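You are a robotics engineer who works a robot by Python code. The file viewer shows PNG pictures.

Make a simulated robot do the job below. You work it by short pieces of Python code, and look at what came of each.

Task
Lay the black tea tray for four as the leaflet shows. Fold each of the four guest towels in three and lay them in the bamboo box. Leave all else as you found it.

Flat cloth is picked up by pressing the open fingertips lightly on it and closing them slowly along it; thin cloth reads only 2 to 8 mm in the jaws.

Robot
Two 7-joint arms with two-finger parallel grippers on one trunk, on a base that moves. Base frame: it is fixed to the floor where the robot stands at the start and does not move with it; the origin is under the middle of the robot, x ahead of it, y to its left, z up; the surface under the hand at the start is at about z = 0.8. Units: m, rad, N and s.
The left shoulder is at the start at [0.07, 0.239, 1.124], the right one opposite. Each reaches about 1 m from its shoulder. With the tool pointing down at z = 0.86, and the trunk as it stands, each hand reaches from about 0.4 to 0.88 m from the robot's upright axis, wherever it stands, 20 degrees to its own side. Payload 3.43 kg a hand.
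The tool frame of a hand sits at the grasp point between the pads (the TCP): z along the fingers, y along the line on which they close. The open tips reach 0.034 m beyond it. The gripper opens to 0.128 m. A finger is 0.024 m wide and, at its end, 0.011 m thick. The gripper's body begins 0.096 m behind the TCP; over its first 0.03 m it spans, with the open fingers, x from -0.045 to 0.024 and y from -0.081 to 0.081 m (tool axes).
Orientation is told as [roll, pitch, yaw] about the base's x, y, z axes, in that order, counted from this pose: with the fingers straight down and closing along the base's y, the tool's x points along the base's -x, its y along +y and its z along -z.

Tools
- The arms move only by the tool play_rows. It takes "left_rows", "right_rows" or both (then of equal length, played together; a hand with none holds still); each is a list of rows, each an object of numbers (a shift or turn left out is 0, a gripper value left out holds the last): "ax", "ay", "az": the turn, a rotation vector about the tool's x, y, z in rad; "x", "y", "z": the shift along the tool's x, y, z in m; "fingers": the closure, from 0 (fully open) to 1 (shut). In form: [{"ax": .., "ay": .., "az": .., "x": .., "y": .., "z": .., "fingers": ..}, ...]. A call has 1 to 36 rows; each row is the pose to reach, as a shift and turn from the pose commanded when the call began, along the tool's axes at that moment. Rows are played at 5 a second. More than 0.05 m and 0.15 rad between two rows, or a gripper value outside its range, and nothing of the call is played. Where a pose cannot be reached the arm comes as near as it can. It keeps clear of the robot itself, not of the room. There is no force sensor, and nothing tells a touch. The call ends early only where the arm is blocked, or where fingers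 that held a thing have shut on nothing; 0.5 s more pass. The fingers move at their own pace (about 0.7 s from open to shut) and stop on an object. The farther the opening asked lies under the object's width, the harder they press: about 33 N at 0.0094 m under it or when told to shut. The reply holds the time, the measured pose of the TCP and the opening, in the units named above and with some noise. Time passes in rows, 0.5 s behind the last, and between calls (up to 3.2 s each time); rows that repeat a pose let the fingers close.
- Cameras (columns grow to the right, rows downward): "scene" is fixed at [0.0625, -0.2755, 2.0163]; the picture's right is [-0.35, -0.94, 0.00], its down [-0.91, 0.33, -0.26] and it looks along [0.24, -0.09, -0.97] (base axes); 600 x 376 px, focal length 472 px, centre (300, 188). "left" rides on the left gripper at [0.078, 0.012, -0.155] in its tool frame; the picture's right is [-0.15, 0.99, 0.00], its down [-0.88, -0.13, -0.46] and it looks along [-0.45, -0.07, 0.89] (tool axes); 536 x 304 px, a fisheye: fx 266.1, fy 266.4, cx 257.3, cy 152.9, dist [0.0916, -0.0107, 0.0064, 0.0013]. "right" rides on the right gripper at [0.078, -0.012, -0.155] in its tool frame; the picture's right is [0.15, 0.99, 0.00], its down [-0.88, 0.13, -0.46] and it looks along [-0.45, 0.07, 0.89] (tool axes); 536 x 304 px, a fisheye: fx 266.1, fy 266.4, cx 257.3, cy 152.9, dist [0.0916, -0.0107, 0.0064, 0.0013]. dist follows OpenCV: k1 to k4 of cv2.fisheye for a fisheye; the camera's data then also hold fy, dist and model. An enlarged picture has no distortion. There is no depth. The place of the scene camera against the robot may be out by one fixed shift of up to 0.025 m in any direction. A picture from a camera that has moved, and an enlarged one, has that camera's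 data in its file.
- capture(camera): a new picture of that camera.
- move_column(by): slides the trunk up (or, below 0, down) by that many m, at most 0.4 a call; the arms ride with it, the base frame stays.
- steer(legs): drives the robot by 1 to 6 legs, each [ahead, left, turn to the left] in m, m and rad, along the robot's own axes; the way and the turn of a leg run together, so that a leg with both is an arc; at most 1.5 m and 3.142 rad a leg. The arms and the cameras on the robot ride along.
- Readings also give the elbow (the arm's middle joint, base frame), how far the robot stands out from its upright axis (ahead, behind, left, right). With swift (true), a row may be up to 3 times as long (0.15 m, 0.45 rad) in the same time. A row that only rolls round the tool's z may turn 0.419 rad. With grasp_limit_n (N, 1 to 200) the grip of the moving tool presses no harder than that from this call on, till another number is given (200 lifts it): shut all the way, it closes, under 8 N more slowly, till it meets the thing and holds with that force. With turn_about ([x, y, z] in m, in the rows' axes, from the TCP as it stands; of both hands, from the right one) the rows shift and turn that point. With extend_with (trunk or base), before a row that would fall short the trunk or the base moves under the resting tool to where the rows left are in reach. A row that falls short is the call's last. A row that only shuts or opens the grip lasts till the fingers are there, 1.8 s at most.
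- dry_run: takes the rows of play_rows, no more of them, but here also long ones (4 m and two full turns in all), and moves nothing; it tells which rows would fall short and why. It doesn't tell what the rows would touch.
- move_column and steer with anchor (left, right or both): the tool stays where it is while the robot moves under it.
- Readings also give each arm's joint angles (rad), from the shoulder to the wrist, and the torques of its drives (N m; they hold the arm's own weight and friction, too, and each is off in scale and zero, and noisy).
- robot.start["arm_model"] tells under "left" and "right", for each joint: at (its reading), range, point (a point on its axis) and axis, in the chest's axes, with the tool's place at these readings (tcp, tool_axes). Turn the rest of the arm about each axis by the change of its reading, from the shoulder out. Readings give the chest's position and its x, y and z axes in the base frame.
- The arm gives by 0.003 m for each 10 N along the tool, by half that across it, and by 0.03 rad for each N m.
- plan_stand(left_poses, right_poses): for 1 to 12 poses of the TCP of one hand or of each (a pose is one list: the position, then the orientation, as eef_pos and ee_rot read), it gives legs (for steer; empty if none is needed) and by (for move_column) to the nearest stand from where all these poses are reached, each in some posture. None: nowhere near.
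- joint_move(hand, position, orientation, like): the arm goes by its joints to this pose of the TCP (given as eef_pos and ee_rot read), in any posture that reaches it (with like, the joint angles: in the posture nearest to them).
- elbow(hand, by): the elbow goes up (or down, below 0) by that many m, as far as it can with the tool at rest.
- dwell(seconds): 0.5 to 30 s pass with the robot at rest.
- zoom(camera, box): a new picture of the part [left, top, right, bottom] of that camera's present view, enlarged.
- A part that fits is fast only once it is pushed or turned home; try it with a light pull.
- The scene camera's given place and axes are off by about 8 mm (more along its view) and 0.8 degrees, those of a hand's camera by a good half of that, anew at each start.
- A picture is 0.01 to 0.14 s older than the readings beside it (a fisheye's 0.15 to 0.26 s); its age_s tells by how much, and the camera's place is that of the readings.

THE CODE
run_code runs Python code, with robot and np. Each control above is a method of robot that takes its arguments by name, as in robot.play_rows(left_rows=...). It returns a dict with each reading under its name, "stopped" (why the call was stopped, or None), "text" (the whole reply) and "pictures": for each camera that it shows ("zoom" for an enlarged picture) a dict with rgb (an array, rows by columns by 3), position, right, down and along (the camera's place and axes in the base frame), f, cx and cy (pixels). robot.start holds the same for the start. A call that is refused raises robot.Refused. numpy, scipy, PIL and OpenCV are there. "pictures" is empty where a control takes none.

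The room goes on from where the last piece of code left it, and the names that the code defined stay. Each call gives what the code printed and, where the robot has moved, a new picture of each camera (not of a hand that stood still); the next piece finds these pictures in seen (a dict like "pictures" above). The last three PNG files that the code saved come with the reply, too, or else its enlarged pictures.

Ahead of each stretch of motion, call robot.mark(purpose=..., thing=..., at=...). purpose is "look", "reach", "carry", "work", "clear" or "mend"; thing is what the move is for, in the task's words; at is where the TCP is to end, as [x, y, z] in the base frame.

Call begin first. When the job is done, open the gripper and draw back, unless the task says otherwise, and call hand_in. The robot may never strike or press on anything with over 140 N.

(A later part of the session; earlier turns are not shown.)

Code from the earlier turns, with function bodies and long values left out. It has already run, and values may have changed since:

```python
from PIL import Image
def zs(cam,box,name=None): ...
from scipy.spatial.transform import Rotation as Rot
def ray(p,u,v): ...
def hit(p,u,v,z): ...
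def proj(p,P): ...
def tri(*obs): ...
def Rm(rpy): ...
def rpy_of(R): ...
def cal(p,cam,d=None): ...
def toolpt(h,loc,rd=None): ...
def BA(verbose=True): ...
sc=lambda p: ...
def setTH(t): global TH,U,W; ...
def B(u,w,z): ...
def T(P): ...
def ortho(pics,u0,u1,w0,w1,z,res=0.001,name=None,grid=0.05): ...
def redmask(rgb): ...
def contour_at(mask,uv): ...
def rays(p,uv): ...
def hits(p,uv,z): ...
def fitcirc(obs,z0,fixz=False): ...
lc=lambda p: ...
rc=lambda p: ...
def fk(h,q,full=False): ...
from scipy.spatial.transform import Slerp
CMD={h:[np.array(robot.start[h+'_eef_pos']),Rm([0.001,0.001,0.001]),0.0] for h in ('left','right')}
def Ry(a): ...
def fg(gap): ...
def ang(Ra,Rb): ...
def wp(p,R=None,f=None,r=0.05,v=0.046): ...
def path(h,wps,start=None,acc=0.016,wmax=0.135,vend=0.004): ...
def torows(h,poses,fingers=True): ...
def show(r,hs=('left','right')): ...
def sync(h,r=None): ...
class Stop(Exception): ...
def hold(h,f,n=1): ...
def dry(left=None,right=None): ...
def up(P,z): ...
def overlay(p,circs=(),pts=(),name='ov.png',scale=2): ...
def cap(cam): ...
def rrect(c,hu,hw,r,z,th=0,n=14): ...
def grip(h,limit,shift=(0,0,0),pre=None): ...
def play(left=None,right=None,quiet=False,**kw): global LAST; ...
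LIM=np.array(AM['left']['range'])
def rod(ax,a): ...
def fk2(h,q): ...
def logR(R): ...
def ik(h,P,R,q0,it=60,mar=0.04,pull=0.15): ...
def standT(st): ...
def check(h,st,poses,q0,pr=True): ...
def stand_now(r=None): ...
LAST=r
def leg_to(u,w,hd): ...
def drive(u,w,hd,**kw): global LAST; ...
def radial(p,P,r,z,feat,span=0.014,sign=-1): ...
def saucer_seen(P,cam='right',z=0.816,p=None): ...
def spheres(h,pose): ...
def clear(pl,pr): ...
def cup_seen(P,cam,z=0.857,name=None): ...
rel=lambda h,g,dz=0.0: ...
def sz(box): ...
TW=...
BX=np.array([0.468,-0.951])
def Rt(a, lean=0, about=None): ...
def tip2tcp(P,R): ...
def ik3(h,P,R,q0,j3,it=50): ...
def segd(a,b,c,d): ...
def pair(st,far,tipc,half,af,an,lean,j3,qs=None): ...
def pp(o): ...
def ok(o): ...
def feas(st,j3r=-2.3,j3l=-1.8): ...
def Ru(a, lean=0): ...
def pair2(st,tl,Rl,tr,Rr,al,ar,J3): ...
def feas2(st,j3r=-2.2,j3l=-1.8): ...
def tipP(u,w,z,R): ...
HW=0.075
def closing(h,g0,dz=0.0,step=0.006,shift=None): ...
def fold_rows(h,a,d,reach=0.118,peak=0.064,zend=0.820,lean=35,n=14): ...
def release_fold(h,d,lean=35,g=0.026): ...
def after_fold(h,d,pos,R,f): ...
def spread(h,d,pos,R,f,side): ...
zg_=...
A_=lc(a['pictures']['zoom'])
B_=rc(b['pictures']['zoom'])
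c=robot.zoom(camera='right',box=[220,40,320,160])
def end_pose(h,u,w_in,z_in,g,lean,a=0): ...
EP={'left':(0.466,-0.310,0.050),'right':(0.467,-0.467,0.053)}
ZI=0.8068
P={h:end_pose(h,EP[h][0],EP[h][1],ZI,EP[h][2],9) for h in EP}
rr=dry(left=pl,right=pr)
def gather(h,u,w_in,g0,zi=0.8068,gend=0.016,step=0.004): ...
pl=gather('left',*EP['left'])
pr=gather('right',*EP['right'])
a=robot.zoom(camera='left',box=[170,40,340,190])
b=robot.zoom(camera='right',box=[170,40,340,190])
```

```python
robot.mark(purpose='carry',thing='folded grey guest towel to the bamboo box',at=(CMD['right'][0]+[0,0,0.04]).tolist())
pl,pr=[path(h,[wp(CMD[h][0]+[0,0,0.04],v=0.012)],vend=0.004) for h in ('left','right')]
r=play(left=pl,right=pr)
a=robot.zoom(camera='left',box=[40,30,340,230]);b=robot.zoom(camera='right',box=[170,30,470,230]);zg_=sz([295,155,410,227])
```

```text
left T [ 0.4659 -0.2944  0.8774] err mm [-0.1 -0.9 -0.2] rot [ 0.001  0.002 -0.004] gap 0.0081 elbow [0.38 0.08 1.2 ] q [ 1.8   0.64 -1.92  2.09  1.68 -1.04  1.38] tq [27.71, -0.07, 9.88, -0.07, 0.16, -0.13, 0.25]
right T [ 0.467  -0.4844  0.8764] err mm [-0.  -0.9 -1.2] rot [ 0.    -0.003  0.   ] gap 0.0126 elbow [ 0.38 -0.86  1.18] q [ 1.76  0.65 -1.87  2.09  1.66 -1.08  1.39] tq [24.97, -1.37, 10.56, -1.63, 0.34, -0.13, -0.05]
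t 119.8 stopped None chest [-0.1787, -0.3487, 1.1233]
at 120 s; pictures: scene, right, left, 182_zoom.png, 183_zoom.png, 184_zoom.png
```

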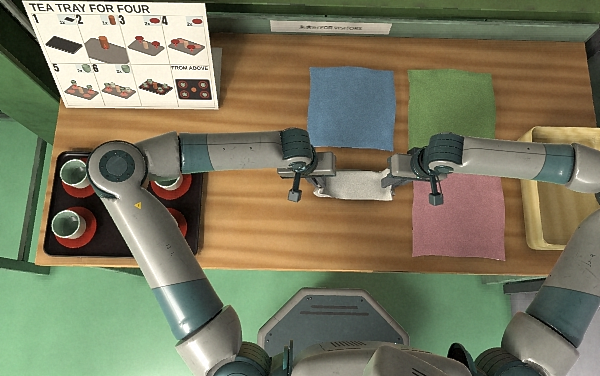

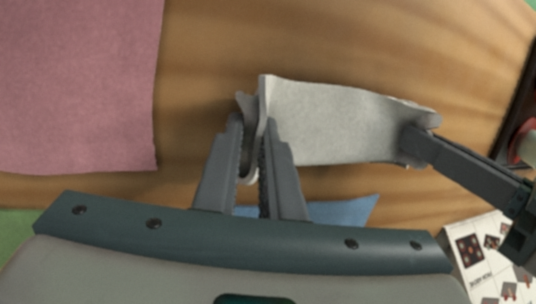

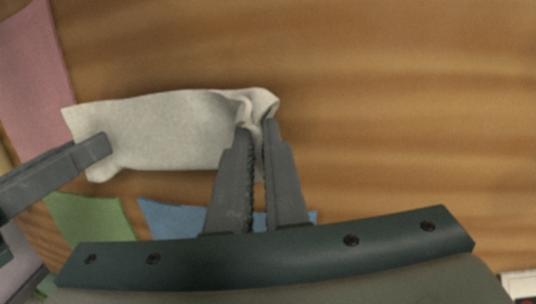

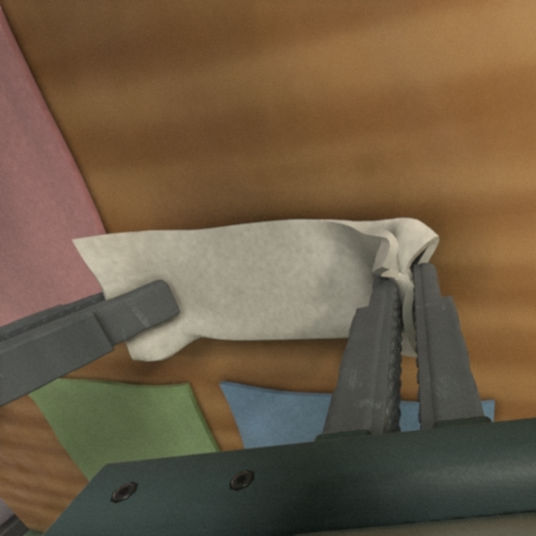

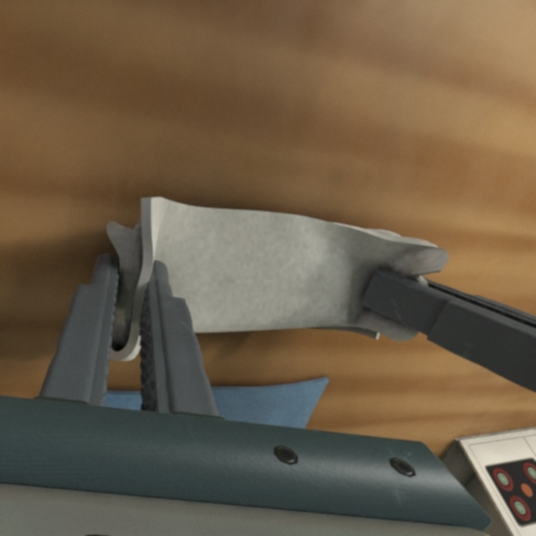

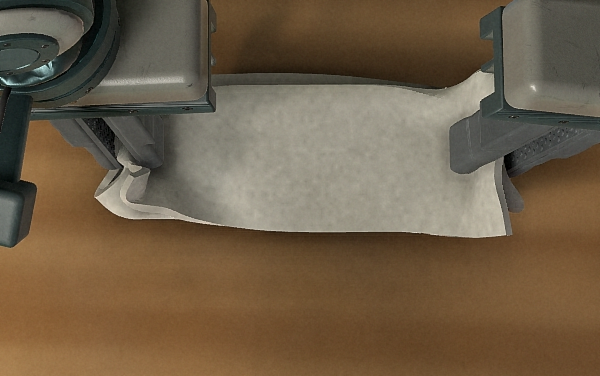

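```python
def Rz(deg): return Rot.from_euler('z',np.radians(deg)).as_matrix()
def strip_now():
    tips={h:CMD[h][0]+0.034*CMD[h][1][:,2] for h in CMD};c=(tips['left']+tips['right'])/2;d=T(tips['left'])-T(tips['right'])
    return c,np.degrees(np.arctan2(-d[0],d[1])),np.hypot(d[0],d[1])/2
def strip_pose(h,c,a,half,lean,f=1.0):
    s=1 if h=='left' else -1;R=Rz(a)@Rt(0,s*lean);return (c+Rz(a)@W*s*half-0.034*R[:,2],R,f)
def strip_rows(wps,half,lean,half1=None,lean1=None,**kw):
    # wps: (centre, angle, blend radius, speed); both hands ride on one rigid frame
    c0,a0,_=strip_now();rows=path('left',[wp(c,Rz(a),i/len(wps),r=r_,v=v) for i,(c,a,r_,v) in enumerate(wps,1)],start=(c0,Rz(a0),0),wmax=0.11,**kw)
    out={'left':[],'right':[]}
    for p,R,t in rows:
        a=np.degrees(np.arctan2(R[1,0],R[0,0]));hf=half if half1 is None else half+(half1-half)*t;ln=lean if lean1 is None else lean+(lean1-lean)*t
        for h in out: out[h].append(strip_pose(h,p,a,hf,ln))
    return out['left'],out['right']
def in_stand(P,st_from,st_to): # a world point at stand st_to, as it would lie if the robot stood at st_from
    c0,C0=standT(st_from);c1,C1=standT(st_to);return c0+C0@C1.T@(P-c1)
def simarm(h,st,rows,q):
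    c,C=standT(st);out=[]
    for p,R,f in rows:
        q,e,pts=ik(h,C.T@(p-c),C.T@R,q,it=25,pull=0.0,mar=0.01);out.append((e,q,pts[3]))
    return out
def sweep(st0,st1,pr_):
    out=[]
    for t in np.linspace(0,1,21):
        st=np.array(st0)+(np.array(st1)-np.array(st0))*t;c,C=standT(st);out.append(T(c+C@pr_))
    return np.array(out)
st0=stand_now();c0,a0,half=strip_now();print(T(c0),a0,half)
for st1 in [(0.0,-0.46,-58),(0.03,-0.42,-55),(0.03,-0.42,-62),(0.02,-0.44,-55),(0.02,-0.44,-50)]:
  st1=(*st1,st0[3])
  for j3 in (-1.87,-2.25):
    tgt=B(BX[0],-0.997,0.945);a1=-90-(st1[2]-st0[2])
    pl,pr=strip_rows([(up(c0,0.93),a0,0.05,0.03),(in_stand(tgt,st0,st1),a1,0.05,0.035)],half,15)
    c,C=standT(st0);q=ik3('right',C.T@(CMD['right'][0]-c),C.T@CMD['right'][1],LAST['right_joint angles'],j3)[0]
    sr=simarm('right',st0,pr,q);sl=simarm('left',st0,pl,LAST['left_joint angles'])
    dn=lambda h:[strip_pose(h,up(tgt,z),-90,half,ln) for z,ln in ((0.92,12),(0.88,8),(0.84,4),(0.815,3))]
    dr=simarm('right',st1,dn('right'),sr[-1][1]);dl=simarm('left',st1,dn('left'),sl[-1][1]);c1,C1=standT(st1)
    print(st1[:3],j3,'err',round(max(x[0] for x in sr+dr),3),round(max(x[0] for x in sl+dl),3),'elbow sweep',sweep(st0,st1,sr[-1][2])[:,1].min().round(3),'down',T(c1+C1@dr[-1][2]).round(2),dr[-1][1].round(2),dl[-1][1].round(2))
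```

```text
[ 0.4665 -0.3885  0.8447] 0.33223275294537735 0.08622885625322986
(0.0, -0.46, -58) -1.87 err 0.0 0.0 elbow sweep -1.028 down [ 0.04 -1.01  1.18] [ 1.72  0.12 -1.94  1.34  1.8  -1.21  1.72] [ 1.65  0.38 -1.88  1.07  1.82 -1.36  0.09]
(0.0, -0.46, -58) -2.25 err 0.0 0.0 elbow sweep -0.988 down [ 0.07 -0.98  1.24] [ 1.9   0.01 -2.27  1.34  2.13 -0.98  1.61] [ 1.65  0.38 -1.88  1.07  1.82 -1.36  0.09]
(0.03, -0.42, -55) -1.87 err 0.0 0.0 elbow sweep -1.011 down [ 0.04 -1.    1.18] [ 1.73  0.27 -1.96  1.41  1.78 -1.21  1.68] [ 1.62  0.16 -1.86  0.82  1.85 -1.4   0.01]
(0.03, -0.42, -55) -2.25 err 0.0 0.0 elbow sweep -0.973 down [ 0.07 -0.97  1.25] [ 1.91  0.16 -2.3   1.41  2.1  -0.96  1.58] [ 1.62  0.16 -1.86  0.82  1.85 -1.4   0.01]
(0.03, -0.42, -62) -1.87 err 0.0 0.0 elbow sweep -0.986 down [ 0.04 -0.97  1.17] [ 1.71  0.1  -1.93  1.26  1.82 -1.23  1.59] [ 1.65  0.38 -1.88  1.04  1.83 -1.36  0.13]
(0.03, -0.42, -62) -2.25 err 0.0 0.0 elbow sweep -0.952 down [ 0.07 -0.95  1.23] [ 1.87  0.01 -2.25  1.26  2.13 -1.02  1.49] [ 1.65  0.38 -1.88  1.04  1.83 -1.36  0.13]
(0.02, -0.44, -55) -1.87 err 0.0 0.0 elbow sweep -1.027 down [ 0.04 -1.02  1.18] [ 1.73  0.24 -1.96  1.42  1.78 -1.21  1.73] [ 1.63  0.23 -1.86  0.93  1.84 -1.38  0.05]
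(0.02, -0.44, -55) -2.25 err 0.0 0.0 elbow sweep -0.986 down [ 0.07 -0.98  1.25] [ 1.92  0.13 -2.3   1.42  2.1  -0.95  1.62] [ 1.63  0.23 -1.86  0.93  1.84 -1.38  0.05]
(0.02, -0.44, -50) -1.87 err 0.0 0.0 elbow sweep -1.043 down [ 0.05 -1.03  1.19] [ 1.75  0.36 -1.97  1.52  1.75 -1.2   1.79] [ 1.61  0.07 -1.86  0.75  1.86 -1.41 -0.05]
(0.02, -0.44, -50) -2.25 err 0.0 0.0 elbow sweep -1.0 down [ 0.08 -1.    1.26] [ 1.95  0.23 -2.34  1.52  2.06 -0.92  1.68] [ 1.61  0.07 -1.86  0.75  1.86 -1.41 -0.05]
at 120 s; pictures: none, as the robot has not moved
```

```python
SB=(0.02,-0.42,-60)
def to_box(slot_w,zc=0.945,lean=15):
    st0=stand_now();c0,a0,half=strip_now();st1=(*SB,st0[3])
    tgt=B(BX[0],slot_w,zc);a1=-90-(st1[2]-st0[2])
    pl,pr=strip_rows([(up(c0,zc-0.015),a0,0.05,0.03),(in_stand(tgt,st0,st1),a1,0.05,0.035)],half,lean,acc=0.01,vend=0.004)
    rr=dry(left=pl,right=pr);assert 'every row' in rr['text']
    r=play(left=pl,right=pr)
    c,C=standT(stand_now());el=C.T@(np.array(r['right_elbow'])-c);m=sweep(st0,st1,el)[:,1].min();print('elbow sweep',m);assert m>-1.035
    assert min(r['left_finger_gap'],r['right_finger_gap'])>0.004
    return drive(*SB)
robot.mark(purpose='carry',thing='folded grey guest towel to the bamboo box',at=B(BX[0]-0.095,-0.997,0.978).tolist())
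r=to_box(-0.997)
print([T(x) if i==0 else x for i,x in enumerate(strip_now())])
```

```text
every row is in reach
left T [ 0.7252 -0.2101  0.9779] err mm [ 0.3 -1.1  0.1] rot [ 0.003 -0.004  0.004] gap 0.0056 elbow [ 0.43 -0.04  1.19] q [ 1.74  0.33 -1.73  0.79  2.01 -1.63 -0.06] tq [37.38, 0.35, 6.68, -1.85, -0.19, 0.0, 0.09]
right T [ 0.6294 -0.3732  0.9772] err mm [ 0.1  0.1 -0.6] rot [ 0.003 -0.004  0.004] gap 0.0112 elbow [ 0.43 -0.72  1.24] q [ 1.87  0.29 -1.81  1.48  1.84 -1.18  1.68] tq [29.36, 1.27, 10.17, -3.0, 0.22, -0.2, 0.06]
t 123.0 stopped None chest [-0.1773, -0.3489, 1.1233]
elbow sweep -0.9953340249147699
leg [ 0.078  0.006 -1.043]
[  0.018  -0.426 -61.004   1.123] None []
left T [ 0.5496 -1.0149  0.9782] err mm [0. 0. 0.] rot [0. 0. 0.] gap 0.0053 elbow [ 0.56 -0.68  1.19] q [ 1.74  0.33 -1.73  0.79  2.01 -1.63 -0.06] tq [36.31, 0.0, 7.21, -2.04, -0.2, -0.03, 0.02]
right T [ 0.3606 -1.0096  0.9773] err mm [0. 0. 0.] rot [0. 0. 0.] gap 0.0101 elbow [-0.04 -1.    1.24] q [ 1.87  0.29 -1.81  1.48  1.84 -1.18  1.68] tq [30.11, 1.65, 10.26, -3.99, 0.27, -0.29, 0.08]
t 126.2 stopped None chest [-0.1292, -0.4085, 1.1233]
[array([ 0.4553, -1.0123,  0.9449]), np.float64(-91.66216276073439), np.float64(0.08575881025660746)]
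at 126 s; pictures: scene, right, left
```

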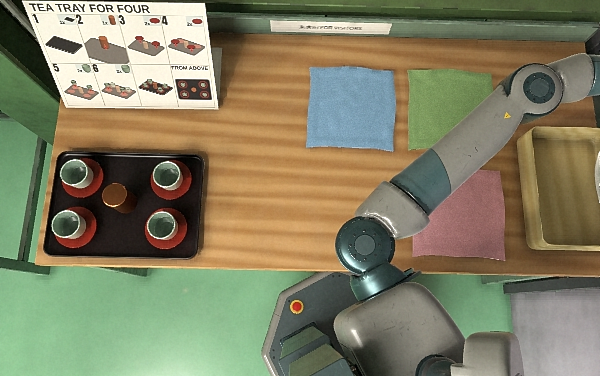

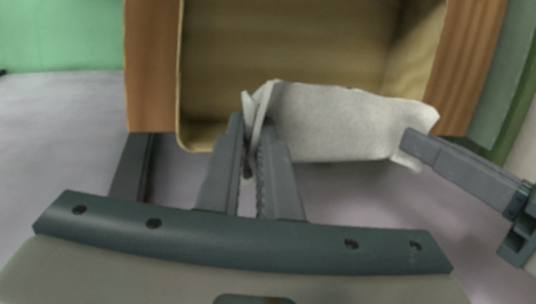

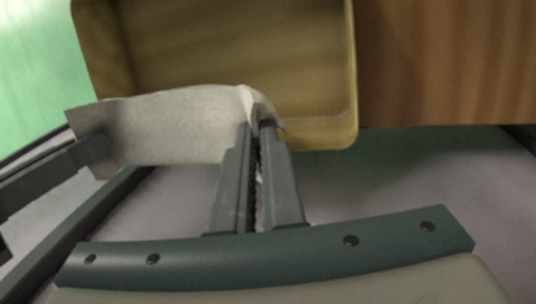

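```python
Lp=cap('left');Rp=cap('right')
pts=rrect(BX,0.1545,0.109,0.02,0.877)+rrect(BX,0.150,0.104,0.018,0.805)
overlay(Lp,[],pts,'a.png');overlay(Rp,[],pts,'b.png')
a=robot.zoom(camera='left',box=[180,60,330,180]);Image.fromarray(a['pictures']['zoom']['rgb']).save('c.png')
```

```text
at 127 s; pictures: a.png, b.png, c.png
```

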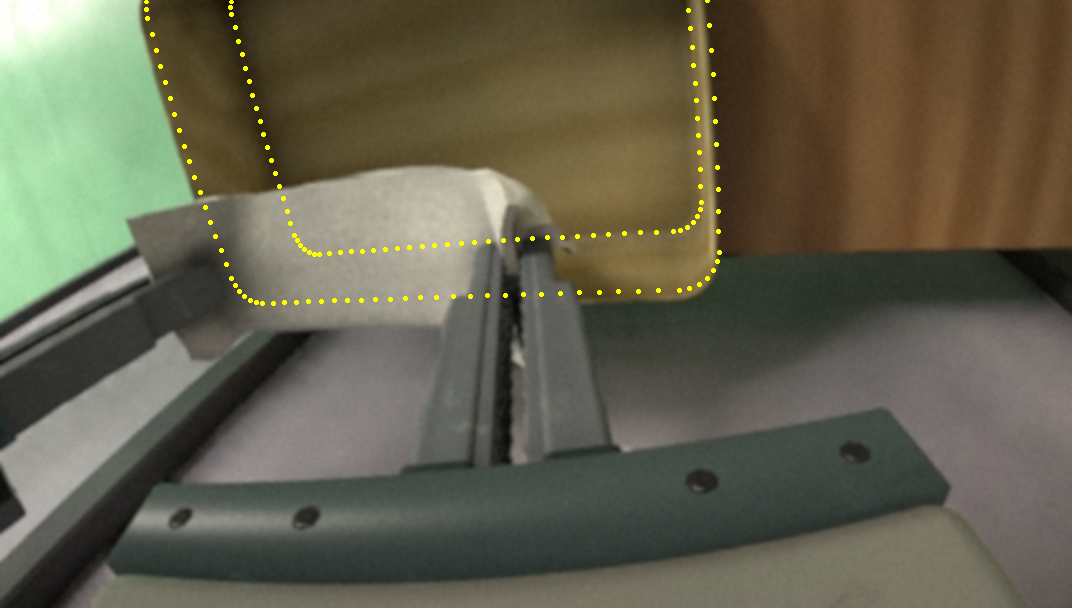

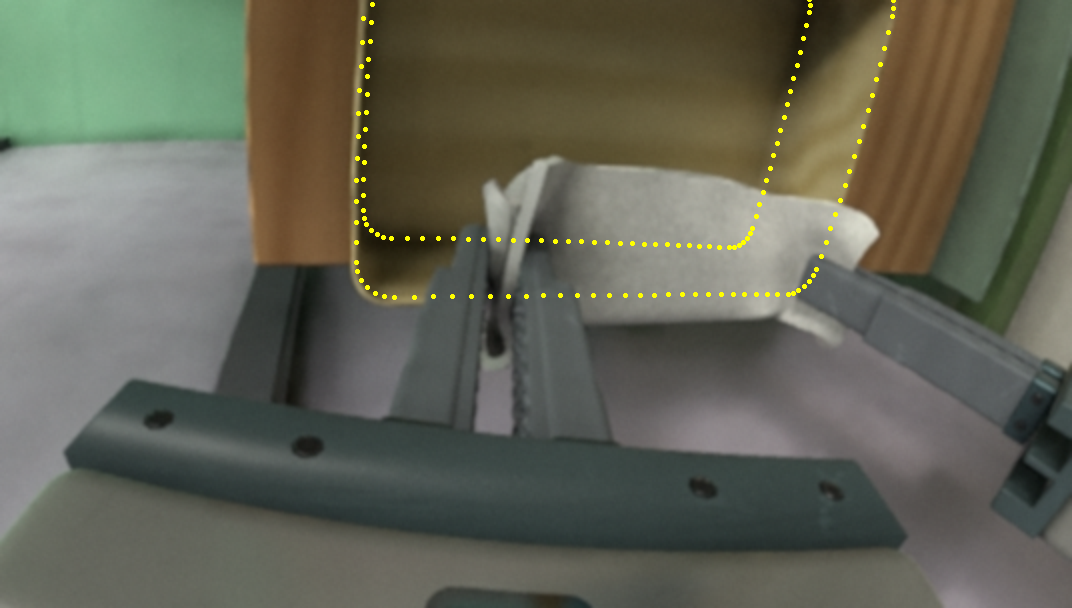

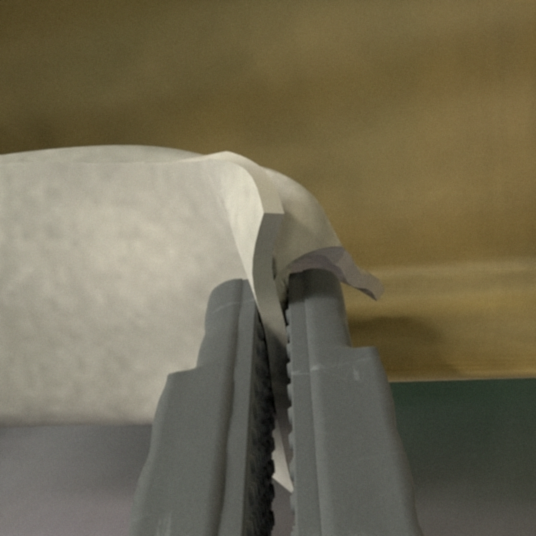

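```python
BX=np.array([0.4665,-0.9525])
c0,a0,half=strip_now()
tg=B(BX[0],-0.997,0.819)
pl,pr=strip_rows([(up(tg,0.91),-90,0.025,0.025),(tg,-90,0.02,0.02)],half,15,half+0.001,6,acc=0.01,vend=0.003)
rr=dry(left=pl,right=pr);print(clear(pl,pr))
if 'every row' in rr['text']:
    robot.mark(purpose='carry',thing='folded grey guest towel into the bamboo box',at=pr[-1][0].tolist())
    r=play(left=pl,right=pr)
    a=robot.zoom(camera='left',box=[40,30,370,230]);b=robot.zoom(camera='right',box=[150,30,470,230])
```

```text
every row is in reach
0.027
left T [ 0.5561 -0.996   0.8545] err mm [-0.7  1.   1.7] rot [0.003 0.    0.002] gap 0.0053 elbow [ 0.58 -0.66  1.14] q [ 1.63  0.4  -1.82  1.03  1.84 -1.4   0.09] tq [33.61, 0.95, 7.18, -2.01, -0.68, -0.21, 0.08]
right T [ 0.3771 -0.9972  0.8545] err mm [ 0.9 -0.2  1.7] rot [-0.004 -0.006  0.005] gap 0.0101 elbow [ 0.02 -0.99  1.18] q [ 1.72  0.15 -1.91  1.35  1.77 -1.19  1.66] tq [28.15, 1.36, 8.21, -1.98, 0.25, -0.51, 0.04]
t 128.8 stopped None chest [-0.1291, -0.4082, 1.1238]
at 129 s; pictures: scene, right, left, 195_zoom.png, 196_zoom.png
```

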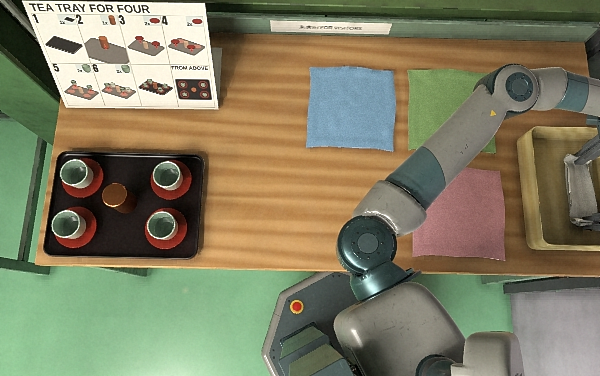

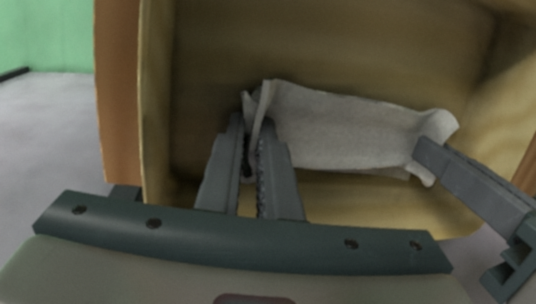

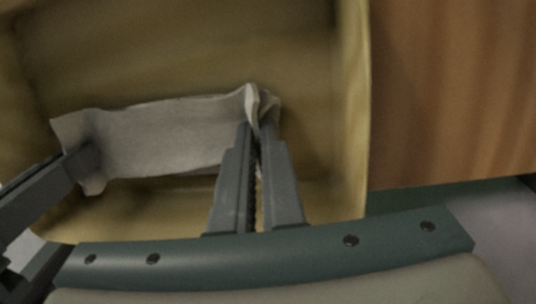

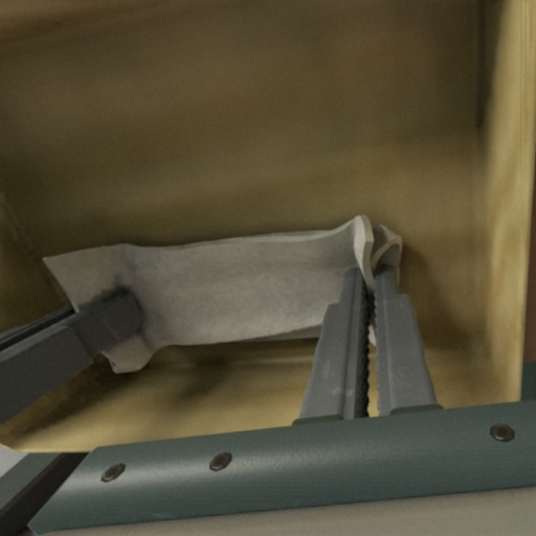

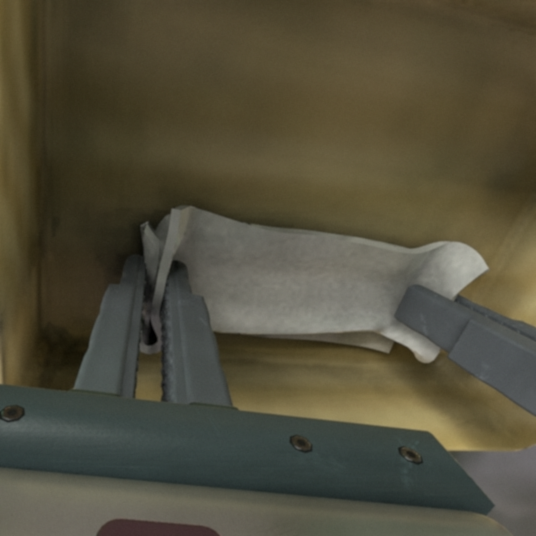

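```python
def let_go_box(g=0.032,dz=0.006,zup=0.10):
    out={}
    for h,s in (('left',1),('right',-1)):
        p,R,_=CMD[h];g0=LAST[h+'_finger_gap'];sh=U*s*(g-g0)/2
        rows=[(p+sh*0.5+[0,0,dz*0.8],R,fg((g+g0)/2)),(p+sh+[0,0,dz],R,fg(g)),(p+sh+[0,0,dz+0.002],R,fg(g))]
        out[h]=rows+path(h,[wp(p+sh+U*s*0.003+[0,0,0.04],r=0.02,v=0.015),wp(p+sh+U*s*0.012+[0,0,zup],v=0.035)],start=rows[-1],vend=0.008)
    return out['left'],out['right']
pl,pr=let_go_box()
robot.mark(purpose='clear',thing='folded grey guest towel',at=pr[-1][0].tolist())
r=play(left=pl,right=pr)
a=robot.zoom(camera='left',box=[90,20,370,200]);b=robot.zoom(camera='right',box=[150,20,430,200]);zb=sz([500,120,600,255])
```

```text
left T [ 0.5815 -0.9957  0.9532] err mm [-0.7  1.3  0.4] rot [0.005 0.002 0.002] gap 0.0322 elbow [ 0.58 -0.65  1.19] q [ 1.75  0.4  -1.78  0.95  1.89 -1.55  0.02] tq [36.28, -0.43, 7.7, -1.22, 0.08, -0.11, 0.19]
right T [ 0.3525 -0.9963  0.953 ] err mm [-0.7  0.7  0.2] rot [ 0.001  0.002 -0.002] gap 0.0319 elbow [-0.01 -0.99  1.24] q [ 1.86  0.21 -1.85  1.43  1.87 -1.3   1.66] tq [30.77, 2.37, 10.7, -3.25, 0.25, -0.03, 0.02]
t 132.0 stopped None chest [-0.1291, -0.4087, 1.1248]
at 132 s; pictures: scene, right, left, 199_zoom.png, 200_zoom.png, 201_zoom.png
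```

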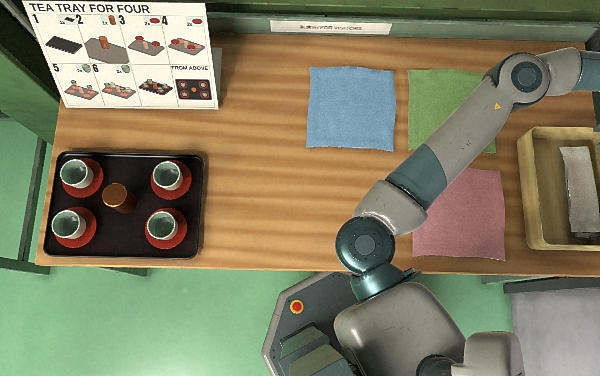

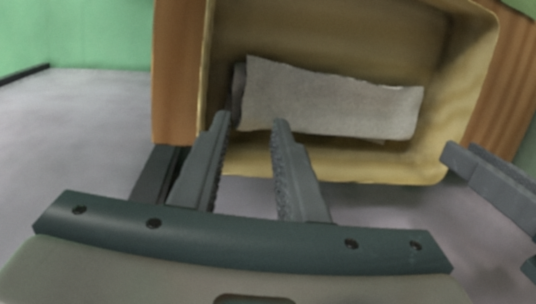

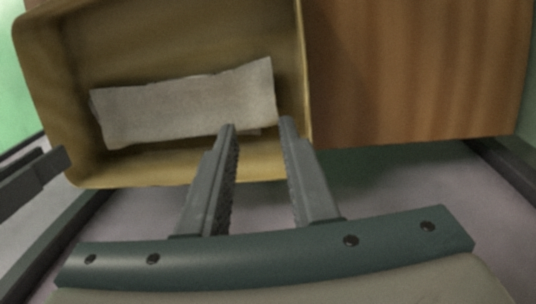

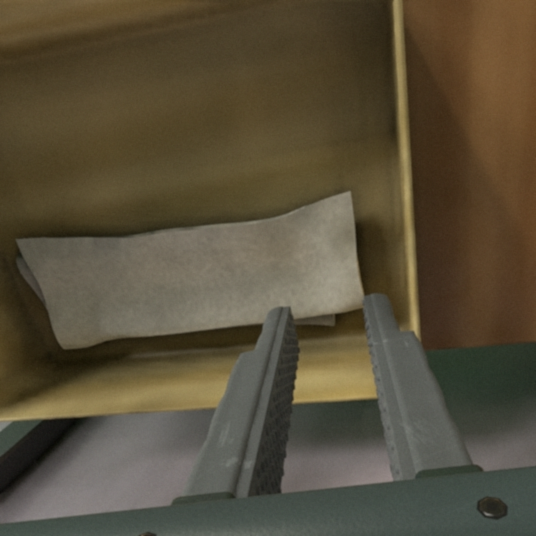

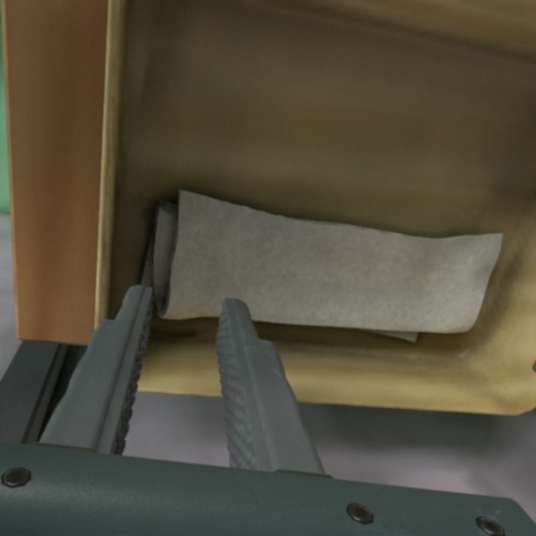

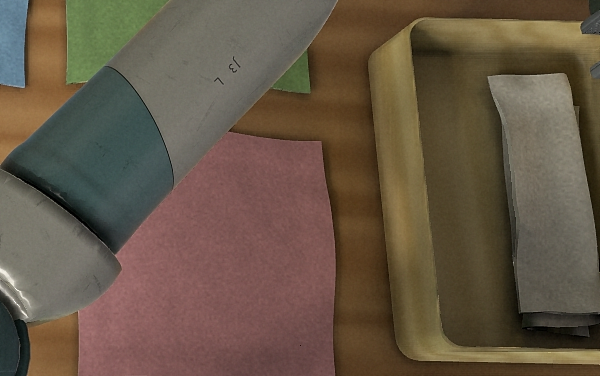

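```python
A_=lc(a['pictures']['zoom']);B_=rc(b['pictures']['zoom'])
for nm,obs in (('A far-left',[(A_,351,191),(B_,503,233),(zb,488,76)]),('A near-left',[(A_,16,239),(B_,179,190),(zb,520,313)]),('C far corner',[(A_,334,325),(B_,416,342),(zb,579,106)])):
    X,e=tri(*obs);print(nm,T(X),e)
z1_=sz([560,135,600,185]);z2_=sz([560,200,600,250])
o1=ortho([zb],0.28,0.68,-1.1,-0.82,0.82,0.0005,'a.png',0.02)
Image.fromarray(np.vstack([z1_['rgb'],z2_['rgb']])).save('b.png')
```

```text
A far-left [ 0.5882 -0.9507  0.817 ] [0.0012, 0.0002, 0.0013]
A near-left [ 0.3542 -0.9508  0.8242] [0.0019, 0.0013, 0.003]
C far corner [ 0.5638 -1.044   0.807 ] [0.0013, 0.0011, 0.0022]
at 132 s; pictures: a.png, b.png
```

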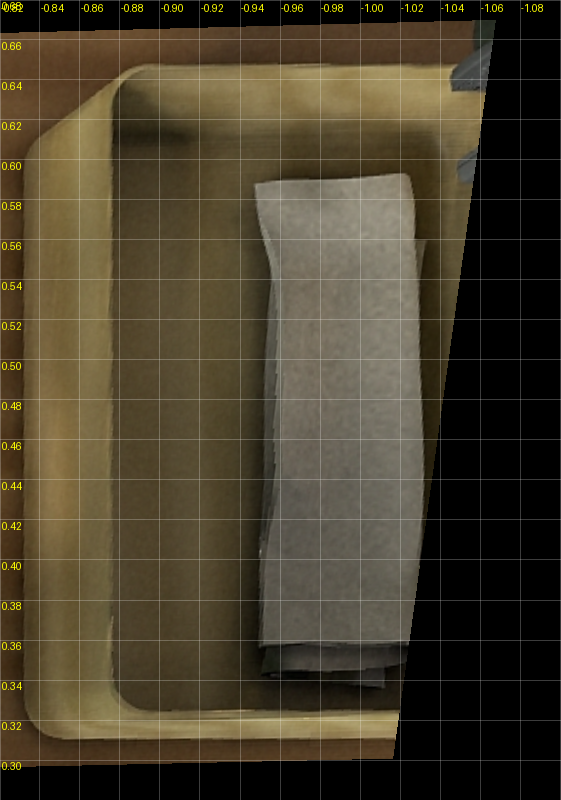

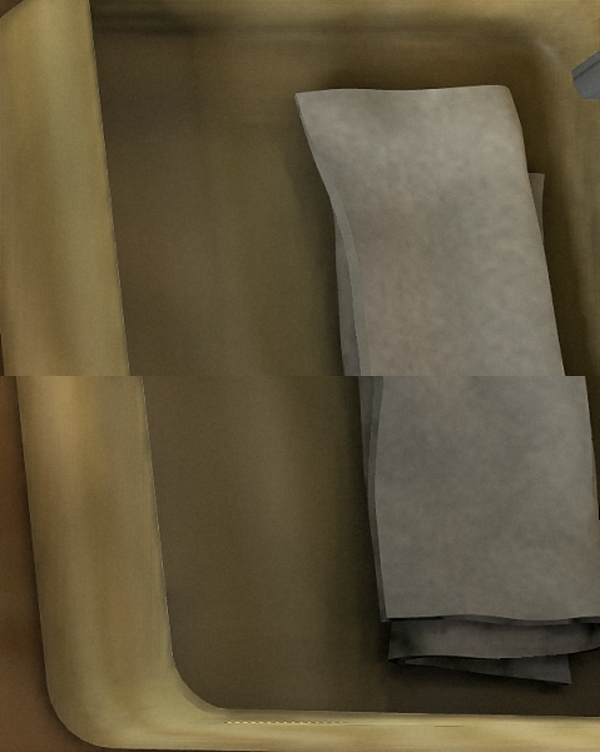

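```python
import copy
def cycle_poses(k,d,slot=-0.905):
    u,w=TW[k];out={}
    for h,s in (('left',1),('right',-1)):
        a=-90*s;L=[]
        for z in (0.90,0.85,0.803): L.append((tipP(u-d*0.04,w+s*HW,z,Ru(a)),Ru(a),0))
        for x,z,ln in ((0.0,0.85,5),(0.04,0.865,15),(0.08,0.82,35),(0.115,0.845,35),(0.12,0.885,35)): L.append((tipP(u+d*x,w+s*HW,z,Ru(a,d*ln)),Ru(a,d*ln),0))
        for t in (0.33,0.66): R=Ru(a*(1-t),d*35*(1-t));L.append((tipP(u+d*(0.12-0.06*t),w+s*0.115,0.88,R),R,0))
        for z,ln,hf in ((0.87,5,0.11),(0.805,9,0.1),(0.805,15,0.08),(0.87,15,0.08),(0.93,15,0.08)): L.append(strip_pose(h,B(u+d*0.06,w,z),0,hf,ln))
        out[h]=L
    return out
def try_stand(k,d,st,j3r=None,slot=-0.905):
    st=(*st,1.124);o=cycle_poses(k,d);txt='';st1=(*SB,1.124)
    for h in o:
        q=np.array(LAST[h+'_joint angles']);c,C=standT(st)
        p0,R0,_=CMD[h];cs,Cs=standT(stand_now());p0=c+C@Cs.T@(p0-cs);R0=C@Cs.T@R0
        if h=='right' and j3r: q=ik3(h,C.T@(p0-c),C.T@R0,q,j3r)[0]
        pre=path(h,[wp(o[h][0][0],o[h][0][1])],start=(p0,R0,0))
        pe=strip_pose(h,in_stand(B(BX[0],slot,0.945),st,st1),-90-(st1[2]-st[2]),0.08,15)
        post=path(h,[wp(pe[0],pe[1])],start=o[h][-1])
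        s=simarm(h,st,pre+o[h]+post,q);Q=np.array([x[1] for x in s]);E=np.array([T(c+C@x[2]) for x in s])
        mg=np.minimum(Q-LIM[:,0],LIM[:,1]-Q).min(0)
        txt+=' | %s e %.3f marg j%d %.2f j4min %.2f'%(h[0],max(x[0] for x in s),mg.argmin()+1,mg.min(),Q[:,3].min())
        if h=='right': txt+=' elb %.3f sweep %.3f'%(E[:,1].min(),sweep(st,st1,s[-1][2])[:,1].min())
    print(k,d,st[:3],j3r,txt)
for st in [(-0.04,-0.44,-20),(-0.04,-0.40,-25),(-0.02,-0.40,-30),(0.02,-0.40,-30),(-0.08,-0.42,-25)]: try_stand('pink',1,st)
for st in [(0.03,-0.44,-15),(0.03,-0.42,-10),(0.05,-0.42,-15),(0.05,-0.44,-20)]: try_stand('green',-1,st)
for st in [(0.02,-0.39,0),(0.04,-0.39,-5)]: try_stand('blue',-1,st)
```

```text
pink 1 (-0.04, -0.44, -20) None  | l e 0.000 marg j6 0.31 j4min 0.96 | r e 0.000 marg j6 0.01 j4min 0.67 elb -1.028 sweep -0.936
pink 1 (-0.04, -0.4, -25) None  | l e 0.000 marg j6 0.33 j4min 0.95 | r e 0.004 marg j3 0.01 j4min 0.28 elb -1.000 sweep -0.832
pink 1 (-0.02, -0.4, -30) None  | l e 0.000 marg j4 0.35 j4min 0.96 | r e 0.005 marg j3 0.01 j4min 0.24 elb -0.997 sweep -0.832
pink 1 (0.02, -0.4, -30) None  | l e 0.000 marg j4 0.27 j4min 0.96 | r e 0.000 marg j6 0.01 j4min 0.79 elb -1.010 sweep -0.948
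pink 1 (-0.08, -0.42, -25) None  | l e 0.000 marg j6 0.26 j4min 0.95 | r e 0.042 marg j3 0.01 j4min 0.08 elb -0.995 sweep -0.832
green -1 (0.03, -0.44, -15) None  | l e 0.000 marg j6 0.36 j4min 0.89 | r e 0.000 marg j4 0.26 j4min 0.96 elb -1.039 sweep -0.992
green -1 (0.03, -0.42, -10) None  | l e 0.000 marg j2 0.35 j4min 0.86 | r e 0.000 marg j4 0.20 j4min 1.09 elb -1.037 sweep -0.990
green -1 (0.05, -0.42, -15) None  | l e 0.000 marg j6 0.36 j4min 0.90 | r e 0.000 marg j4 0.21 j4min 1.08 elb -1.037 sweep -0.990
green -1 (0.05, -0.44, -20) None  | l e 0.000 marg j4 0.35 j4min 0.90 | r e 0.000 marg j4 0.26 j4min 0.95 elb -1.038 sweep -0.992
blue -1 (0.02, -0.39, 0) None  | l e 0.000 marg j4 0.20 j4min 0.89 | r e 0.000 marg j4 0.19 j4min 1.18 elb -0.834 sweep -0.993
blue -1 (0.04, -0.39, -5) None  | l e 0.000 marg j4 0.08 j4min 0.90 | r e 0.000 marg j4 0.20 j4min 1.17 elb -0.834 sweep -0.994
at 132 s; pictures: none, as the robot has not moved
```

```python
for st in [(-0.04,-0.40,-25),(-0.02,-0.40,-35),(0.0,-0.40,-40),(-0.06,-0.42,-30),(-0.04,-0.42,-40),(-0.09,-0.42,-25)]: try_stand('pink',-1,st)
for st in [(-0.02,-0.42,-15),(0.0,-0.41,-20),(-0.04,-0.43,-10),(0.02,-0.40,-20)]:
    try_stand('pink',1,st);try_stand('pink',1,st,-2.2)
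```

```text
pink -1 (-0.04, -0.4, -25) None  | l e 0.000 marg j4 0.13 j4min 0.95 | r e 0.064 marg j4 0.01 j4min 1.40 elb -1.056 sweep -0.959
pink -1 (-0.02, -0.4, -35) None  | l e 0.000 marg j4 0.01 j4min 0.96 | r e 0.045 marg j4 0.01 j4min 1.40 elb -1.047 sweep -0.971
pink -1 (0.0, -0.4, -40) None  | l e 0.015 marg j4 0.01 j4min 0.97 | r e 0.042 marg j4 0.01 j4min 1.40 elb -1.042 sweep -0.973
pink -1 (-0.06, -0.42, -30) None  | l e 0.000 marg j4 0.03 j4min 0.96 | r e 0.038 marg j4 0.01 j4min 1.40 elb -1.059 sweep -0.979
pink -1 (-0.04, -0.42, -40) None  | l e 0.029 marg j4 0.01 j4min 0.96 | r e 0.018 marg j4 0.01 j4min 1.40 elb -1.048 sweep -0.988
pink -1 (-0.09, -0.42, -25) None  | l e 0.000 marg j4 0.11 j4min 0.95 | r e 0.032 marg j4 0.01 j4min 1.40 elb -1.061 sweep -0.982
pink 1 (-0.02, -0.42, -15) None  | l e 0.000 marg j6 0.29 j4min 0.95 | r e 0.000 marg j6 0.06 j4min 1.00 elb -1.032 sweep -0.957
pink 1 (-0.02, -0.42, -15) -2.2  | l e 0.000 marg j6 0.29 j4min 0.95 | r e 0.000 marg j3 0.10 j4min 1.00 elb -1.011 sweep -0.885
pink 1 (0.0, -0.41, -20) None  | l e 0.000 marg j6 0.37 j4min 0.95 | r e 0.000 marg j6 0.05 j4min 0.98 elb -1.026 sweep -0.955
pink 1 (0.0, -0.41, -20) -2.2  | l e 0.000 marg j6 0.37 j4min 0.95 | r e 0.000 marg j3 0.14 j4min 0.98 elb -1.005 sweep -0.883
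pink 1 (-0.04, -0.43, -10) None  | l e 0.000 marg j6 0.19 j4min 0.82 | r e 0.000 marg j6 0.07 j4min 1.01 elb -1.037 sweep -0.959
pink 1 (-0.04, -0.43, -10) -2.2  | l e 0.000 marg j6 0.19 j4min 0.82 | r e 0.000 marg j3 0.06 j4min 1.01 elb -1.017 sweep -0.886
pink 1 (0.02, -0.4, -20) None  | l e 0.000 marg j6 0.40 j4min 0.95 | r e 0.000 marg j6 0.08 j4min 1.09 elb -1.027 sweep -0.955
pink 1 (0.02, -0.4, -20) -2.2  | l e 0.000 marg j6 0.40 j4min 0.95 | r e 0.000 marg j3 0.10 j4min 1.09 elb -1.006 sweep -0.881
at 132 s; pictures: none, as the robot has not moved
```

```python
for st in [(0.02,-0.385,-20),(0.0,-0.39,-18)]: try_stand('pink',1,st)
def go_press(k,d,zhov=0.90):
    u0,w0=TW[k];RL,RR=Ru(-90),Ru(90)
    tl=tipP(u0-d*0.04,w0+HW,0.8013,RL);tr=tipP(u0-d*0.04,w0-HW,0.8013,RR);out=[]
    # turn the hands while they are still wide apart, then close in and go down
    for h,t,R,s in (('left',tl,RL,1),('right',tr,RR,-1)):
        out.append(path(h,[wp(up(t+W*s*0.035,zhov+0.03),R,fg(0.052),r=0.04),wp(up(t,zhov-0.025),r=0.025,v=0.03),wp(t,v=0.018)],vend=0.002))
    return out
robot.mark(purpose='reach',thing='pink guest towel',at=B(0.61,-0.76,0.953).tolist())
r=drive(0.015,-0.388,-20)
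pl,pr=go_press('pink',1)
print(len(pl),len(pr),clear(pl,pr));rr=dry(left=pl,right=pr)
s=simarm('right',stand_now(),pr,LAST['right_joint angles']);c,C=standT(stand_now());print(np.array([T(c+C@x[2]) for x in s])[:,1].min(),s[-1][1])
print([round(float(np.linalg.norm((pl[min(i,len(pl)-1)][0]-pr[min(i,len(pr)-1)][0])[:2])),2) for i in range(max(len(pl),len(pr)))])
```

```text
pink 1 (0.02, -0.385, -20) None  | l e 0.000 marg j6 0.39 j4min 0.95 | r e 0.000 marg j6 0.07 j4min 1.08 elb -1.018 sweep -0.956
pink 1 (0.0, -0.39, -18) None  | l e 0.000 marg j6 0.33 j4min 0.95 | r e 0.000 marg j6 0.06 j4min 1.02 elb -1.018 sweep -0.957
leg [-0.028  0.027  0.714]
[  0.018  -0.384 -20.897   1.125] None []
left T [ 0.8157 -0.4604  0.9527] err mm [0. 0. 0.] rot [0. 0. 0.] gap 0.0322 elbow [ 0.59 -0.2   1.19] q [ 1.75  0.41 -1.78  0.95  1.88 -1.55  0.02] tq [36.15, -0.07, 7.36, -0.91, 0.07, -0.29, 0.16]
right T [ 0.6418 -0.6085  0.9525] err mm [0. 0. 0.] rot [0. 0. 0.] gap 0.0319 elbow [ 0.36 -0.84  1.24] q [ 1.86  0.21 -1.85  1.43  1.87 -1.3   1.66] tq [30.57, 1.12, 11.17, -2.94, 0.33, 0.02, -0.02]
t 134.4 stopped None chest [-0.1148, -0.3693, 1.1248]
17 25 0.004
every row is in reach
-1.0224615144453824 [ 1.663   0.8271 -1.8675  2.2624  1.4757 -1.3534 -0.4998]
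[0.22, 0.21, 0.19, 0.17, 0.16, 0.15, 0.15, 0.15, 0.15, 0.17, 0.18, 0.18, 0.17, 0.16, 0.16, 0.16, 0.17, 0.17, 0.17, 0.18, 0.16, 0.15, 0.15, 0.15, 0.15]
at 134 s; pictures: scene, right, left
```

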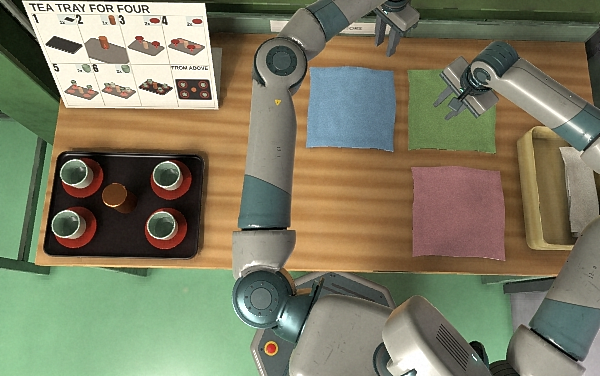

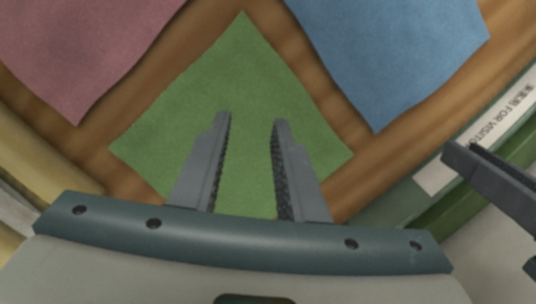

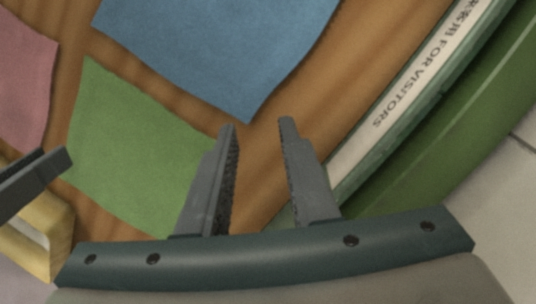

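```python
def align_end(pl,pr):
    n=max(len(pl),len(pr))
    return hold('left',CMD['left'][2],n-len(pl))+pl,hold('right',CMD['right'][2],n-len(pr))+pr
def stretch(h,rows,n):
    if len(rows)>=n: return rows
    allr=[tuple(CMD[h])]+list(rows);t=np.linspace(0,len(rows),n+1)[1:];sl=Slerp(np.arange(len(allr)),Rot.from_matrix([x[1] for x in allr]))
    P=np.array([x[0] for x in allr]);F=[x[2] for x in allr];i=np.arange(len(allr))
    return [(np.array([np.interp(x,i,P[:,j]) for j in range(3)]),sl(x).as_matrix(),float(np.interp(x,i,F))) for x in t]
n=max(len(pl),len(pr));pl2,pr2=stretch('left',pl,n),stretch('right',pr,n);print(clear(pl2,pr2))
if clear(pl2,pr2)<0.02: pl2,pr2=align_end(pl,pr);print(clear(pl2,pr2))
rr=dry(left=pl2,right=pr2);assert clear(pl2,pr2)>0.02 and 'every row' in rr['text']
robot.mark(purpose='reach',thing='pink guest towel, at its first third',at=pr2[-1][0].tolist())
r=play(left=pl2,right=pr2);print(r['stands out'])
Lp=cap('left');Rp=cap('right')
u0,w0=TW['pink'];cs=[B(u0+i*0.12,w0+j*0.12,0.803) for i in (-1,1) for j in (-1,1)]
overlay(Lp,[],cs,'a.png',1);overlay(Rp,[],cs,'b.png',1)
```

```text
0.03
every row is in reach
left T [ 0.3666 -0.594   0.8377] err mm [-1.4 -1.   2.4] rot [-0.001 -0.003 -0.002] gap 0.0512 elbow [ 0.57 -0.34  1.18] q [ 1.7   0.07 -1.85  2.07  1.56 -1.27  0.78] tq [24.87, 1.28, 7.27, -0.28, -0.09, 0.15, 0.07]
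right T [ 0.3668 -0.7441  0.838 ] err mm [-1.2 -1.1  2.7] rot [-0.002  0.001  0.   ] gap 0.051 elbow [ 0.18 -1.02  1.15] q [ 1.66  0.82 -1.85  2.28  1.48 -1.37 -0.48] tq [18.9, -2.8, 8.27, 0.11, 0.33, 0.18, 0.01]
t 139.8 stopped None chest [-0.1179, -0.369, 1.1257]
[0.57, 0.3, 0.32, 0.61]
at 140 s; pictures: scene, right, left, a.png, b.png
```

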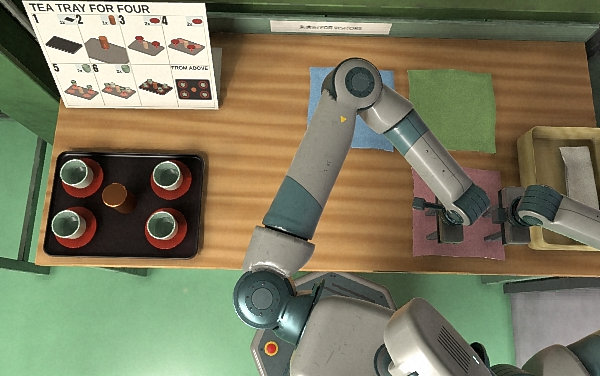

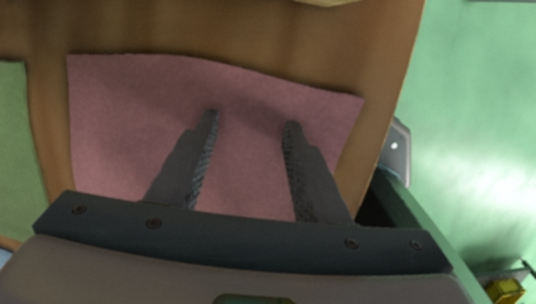

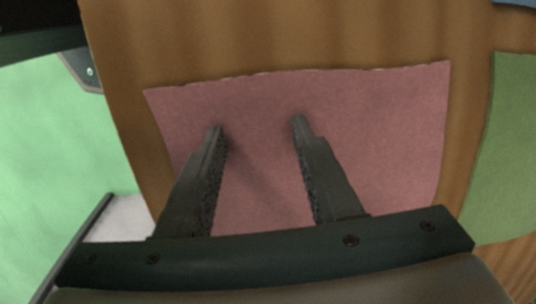

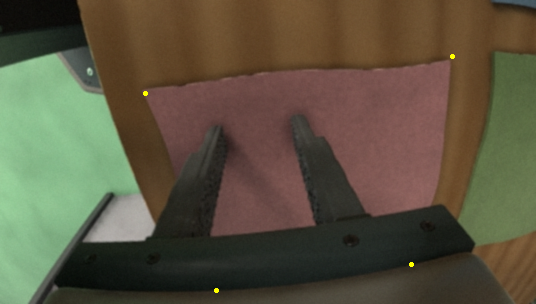

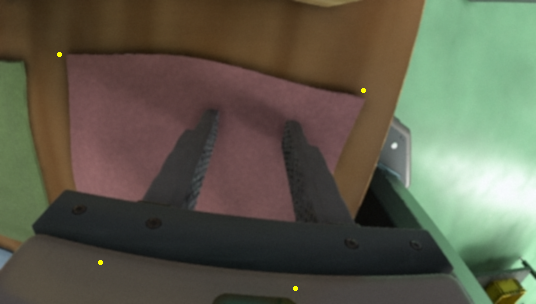

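```python
def pinch_rows(h,g0=0.052,dz=0.0006):
    gs=np.arange(g0-0.004,0.007,-0.004);p,R,_=CMD[h]
    rows=[(p+[0,0,dz*(i+1)/len(gs)],R,fg(g)) for i,g in enumerate(gs)]
    return rows+[(rows[-1][0],R,1.0)]
robot.mark(purpose='work',thing='pink guest towel: pinch the first crease',at=CMD['right'][0].tolist())
r=play(left=pinch_rows('left'),right=pinch_rows('right'),grasp_limit_n=25)
pl=fold_rows('left',-90,1,lean=33);pr=fold_rows('right',90,1,lean=33);rr=dry(left=pl,right=pr)
```

```text
left T [ 0.3667 -0.5942  0.8377] err mm [-1.3 -1.2  1.8] rot [-0.003 -0.001  0.003] gap 0.0042 elbow [ 0.57 -0.34  1.17] q [ 1.7   0.07 -1.85  2.07  1.56 -1.27  0.79] tq [25.56, 1.42, 7.35, -0.26, -0.18, -0.35, 0.17]
right T [ 0.3677 -0.7434  0.8389] err mm [-0.3 -0.4  3. ] rot [ 0.002 -0.004 -0.002] gap 0.0056 elbow [ 0.18 -1.02  1.15] q [ 1.67  0.83 -1.85  2.28  1.48 -1.36 -0.48] tq [18.49, -1.5, 7.09, 0.15, 0.54, -0.32, -0.05]
t 149.7 stopped None chest [-0.1177, -0.3687, 1.1255]
every row is in reach
at 150 s; pictures: scene, right, left
```

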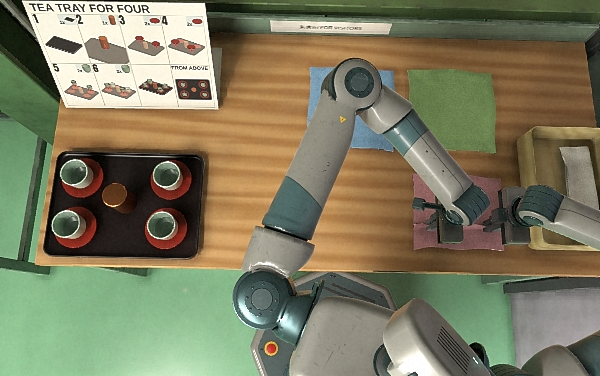

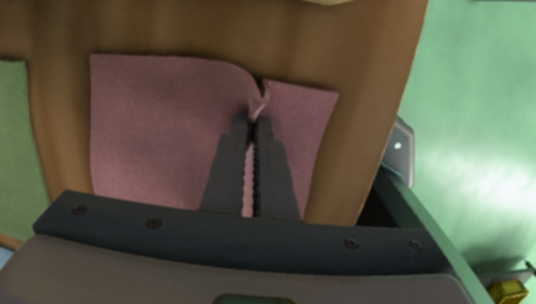

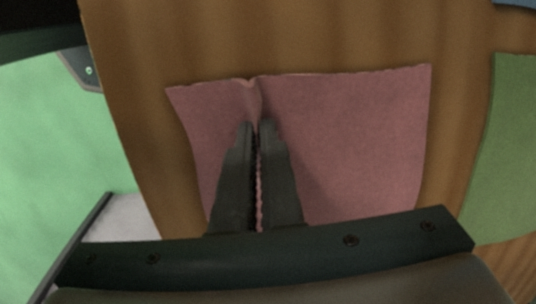

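```python
pl=fold_rows('left',-90,1,reach=0.123,lean=33);pr=fold_rows('right',90,1,reach=0.123,lean=33)
robot.mark(purpose='work',thing='pink guest towel: fold in three',at=pr[-1][0].tolist())
r=play(left=pl,right=pr)
w0=TW['pink'][1]
def after(k,d,lean):
    u0,w0=TW[k];out=[]
    for h,s in (('left',1),('right',-1)):
        rows=release_fold(h,d,lean);p=rows[-1][0];pos=tipP(u0+d*0.061,w0+s*0.112,0.87,Ry(0))
        out.append(rows+path(h,[wp(p+B(d*0.035,0,0.022),r=0.02,v=0.016),wp(p+B(d*0.04,s*0.032,0.065),r=0.03),wp(pos,Ry(0),fg(0.056))],start=rows[-1]))
    return out
pl,pr=after('pink',1,33);print(clear(pl,pr));rr=dry(left=pl,right=pr)
zg_=sz([400,150,515,222])
```

```text
left T [ 0.5095 -0.593   0.8481] err mm [-0.   0.  -0.4] rot [ 0.    -0.004  0.   ] gap 0.0039 elbow [ 0.59 -0.26  1.09] q [ 1.5   0.27 -1.66  1.44  2.09 -1.48 -0.09] tq [33.06, 0.77, 10.02, 0.45, 0.79, -0.48, 0.1]
right T [ 0.51   -0.743   0.8485] err mm [ 0.4 -0.  -0. ] rot [0.001 0.002 0.003] gap 0.0048 elbow [ 0.34 -0.89  1.13] q [ 1.61  0.35 -1.86  1.3   1.98 -1.81 -1.  ] tq [31.19, -0.07, 9.83, -1.57, 0.4, -0.59, 0.02]
t 153.9 stopped None chest [-0.1156, -0.3696, 1.124]
0.03
every row is in reach
at 154 s; pictures: scene, right, left, 218_zoom.png
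```

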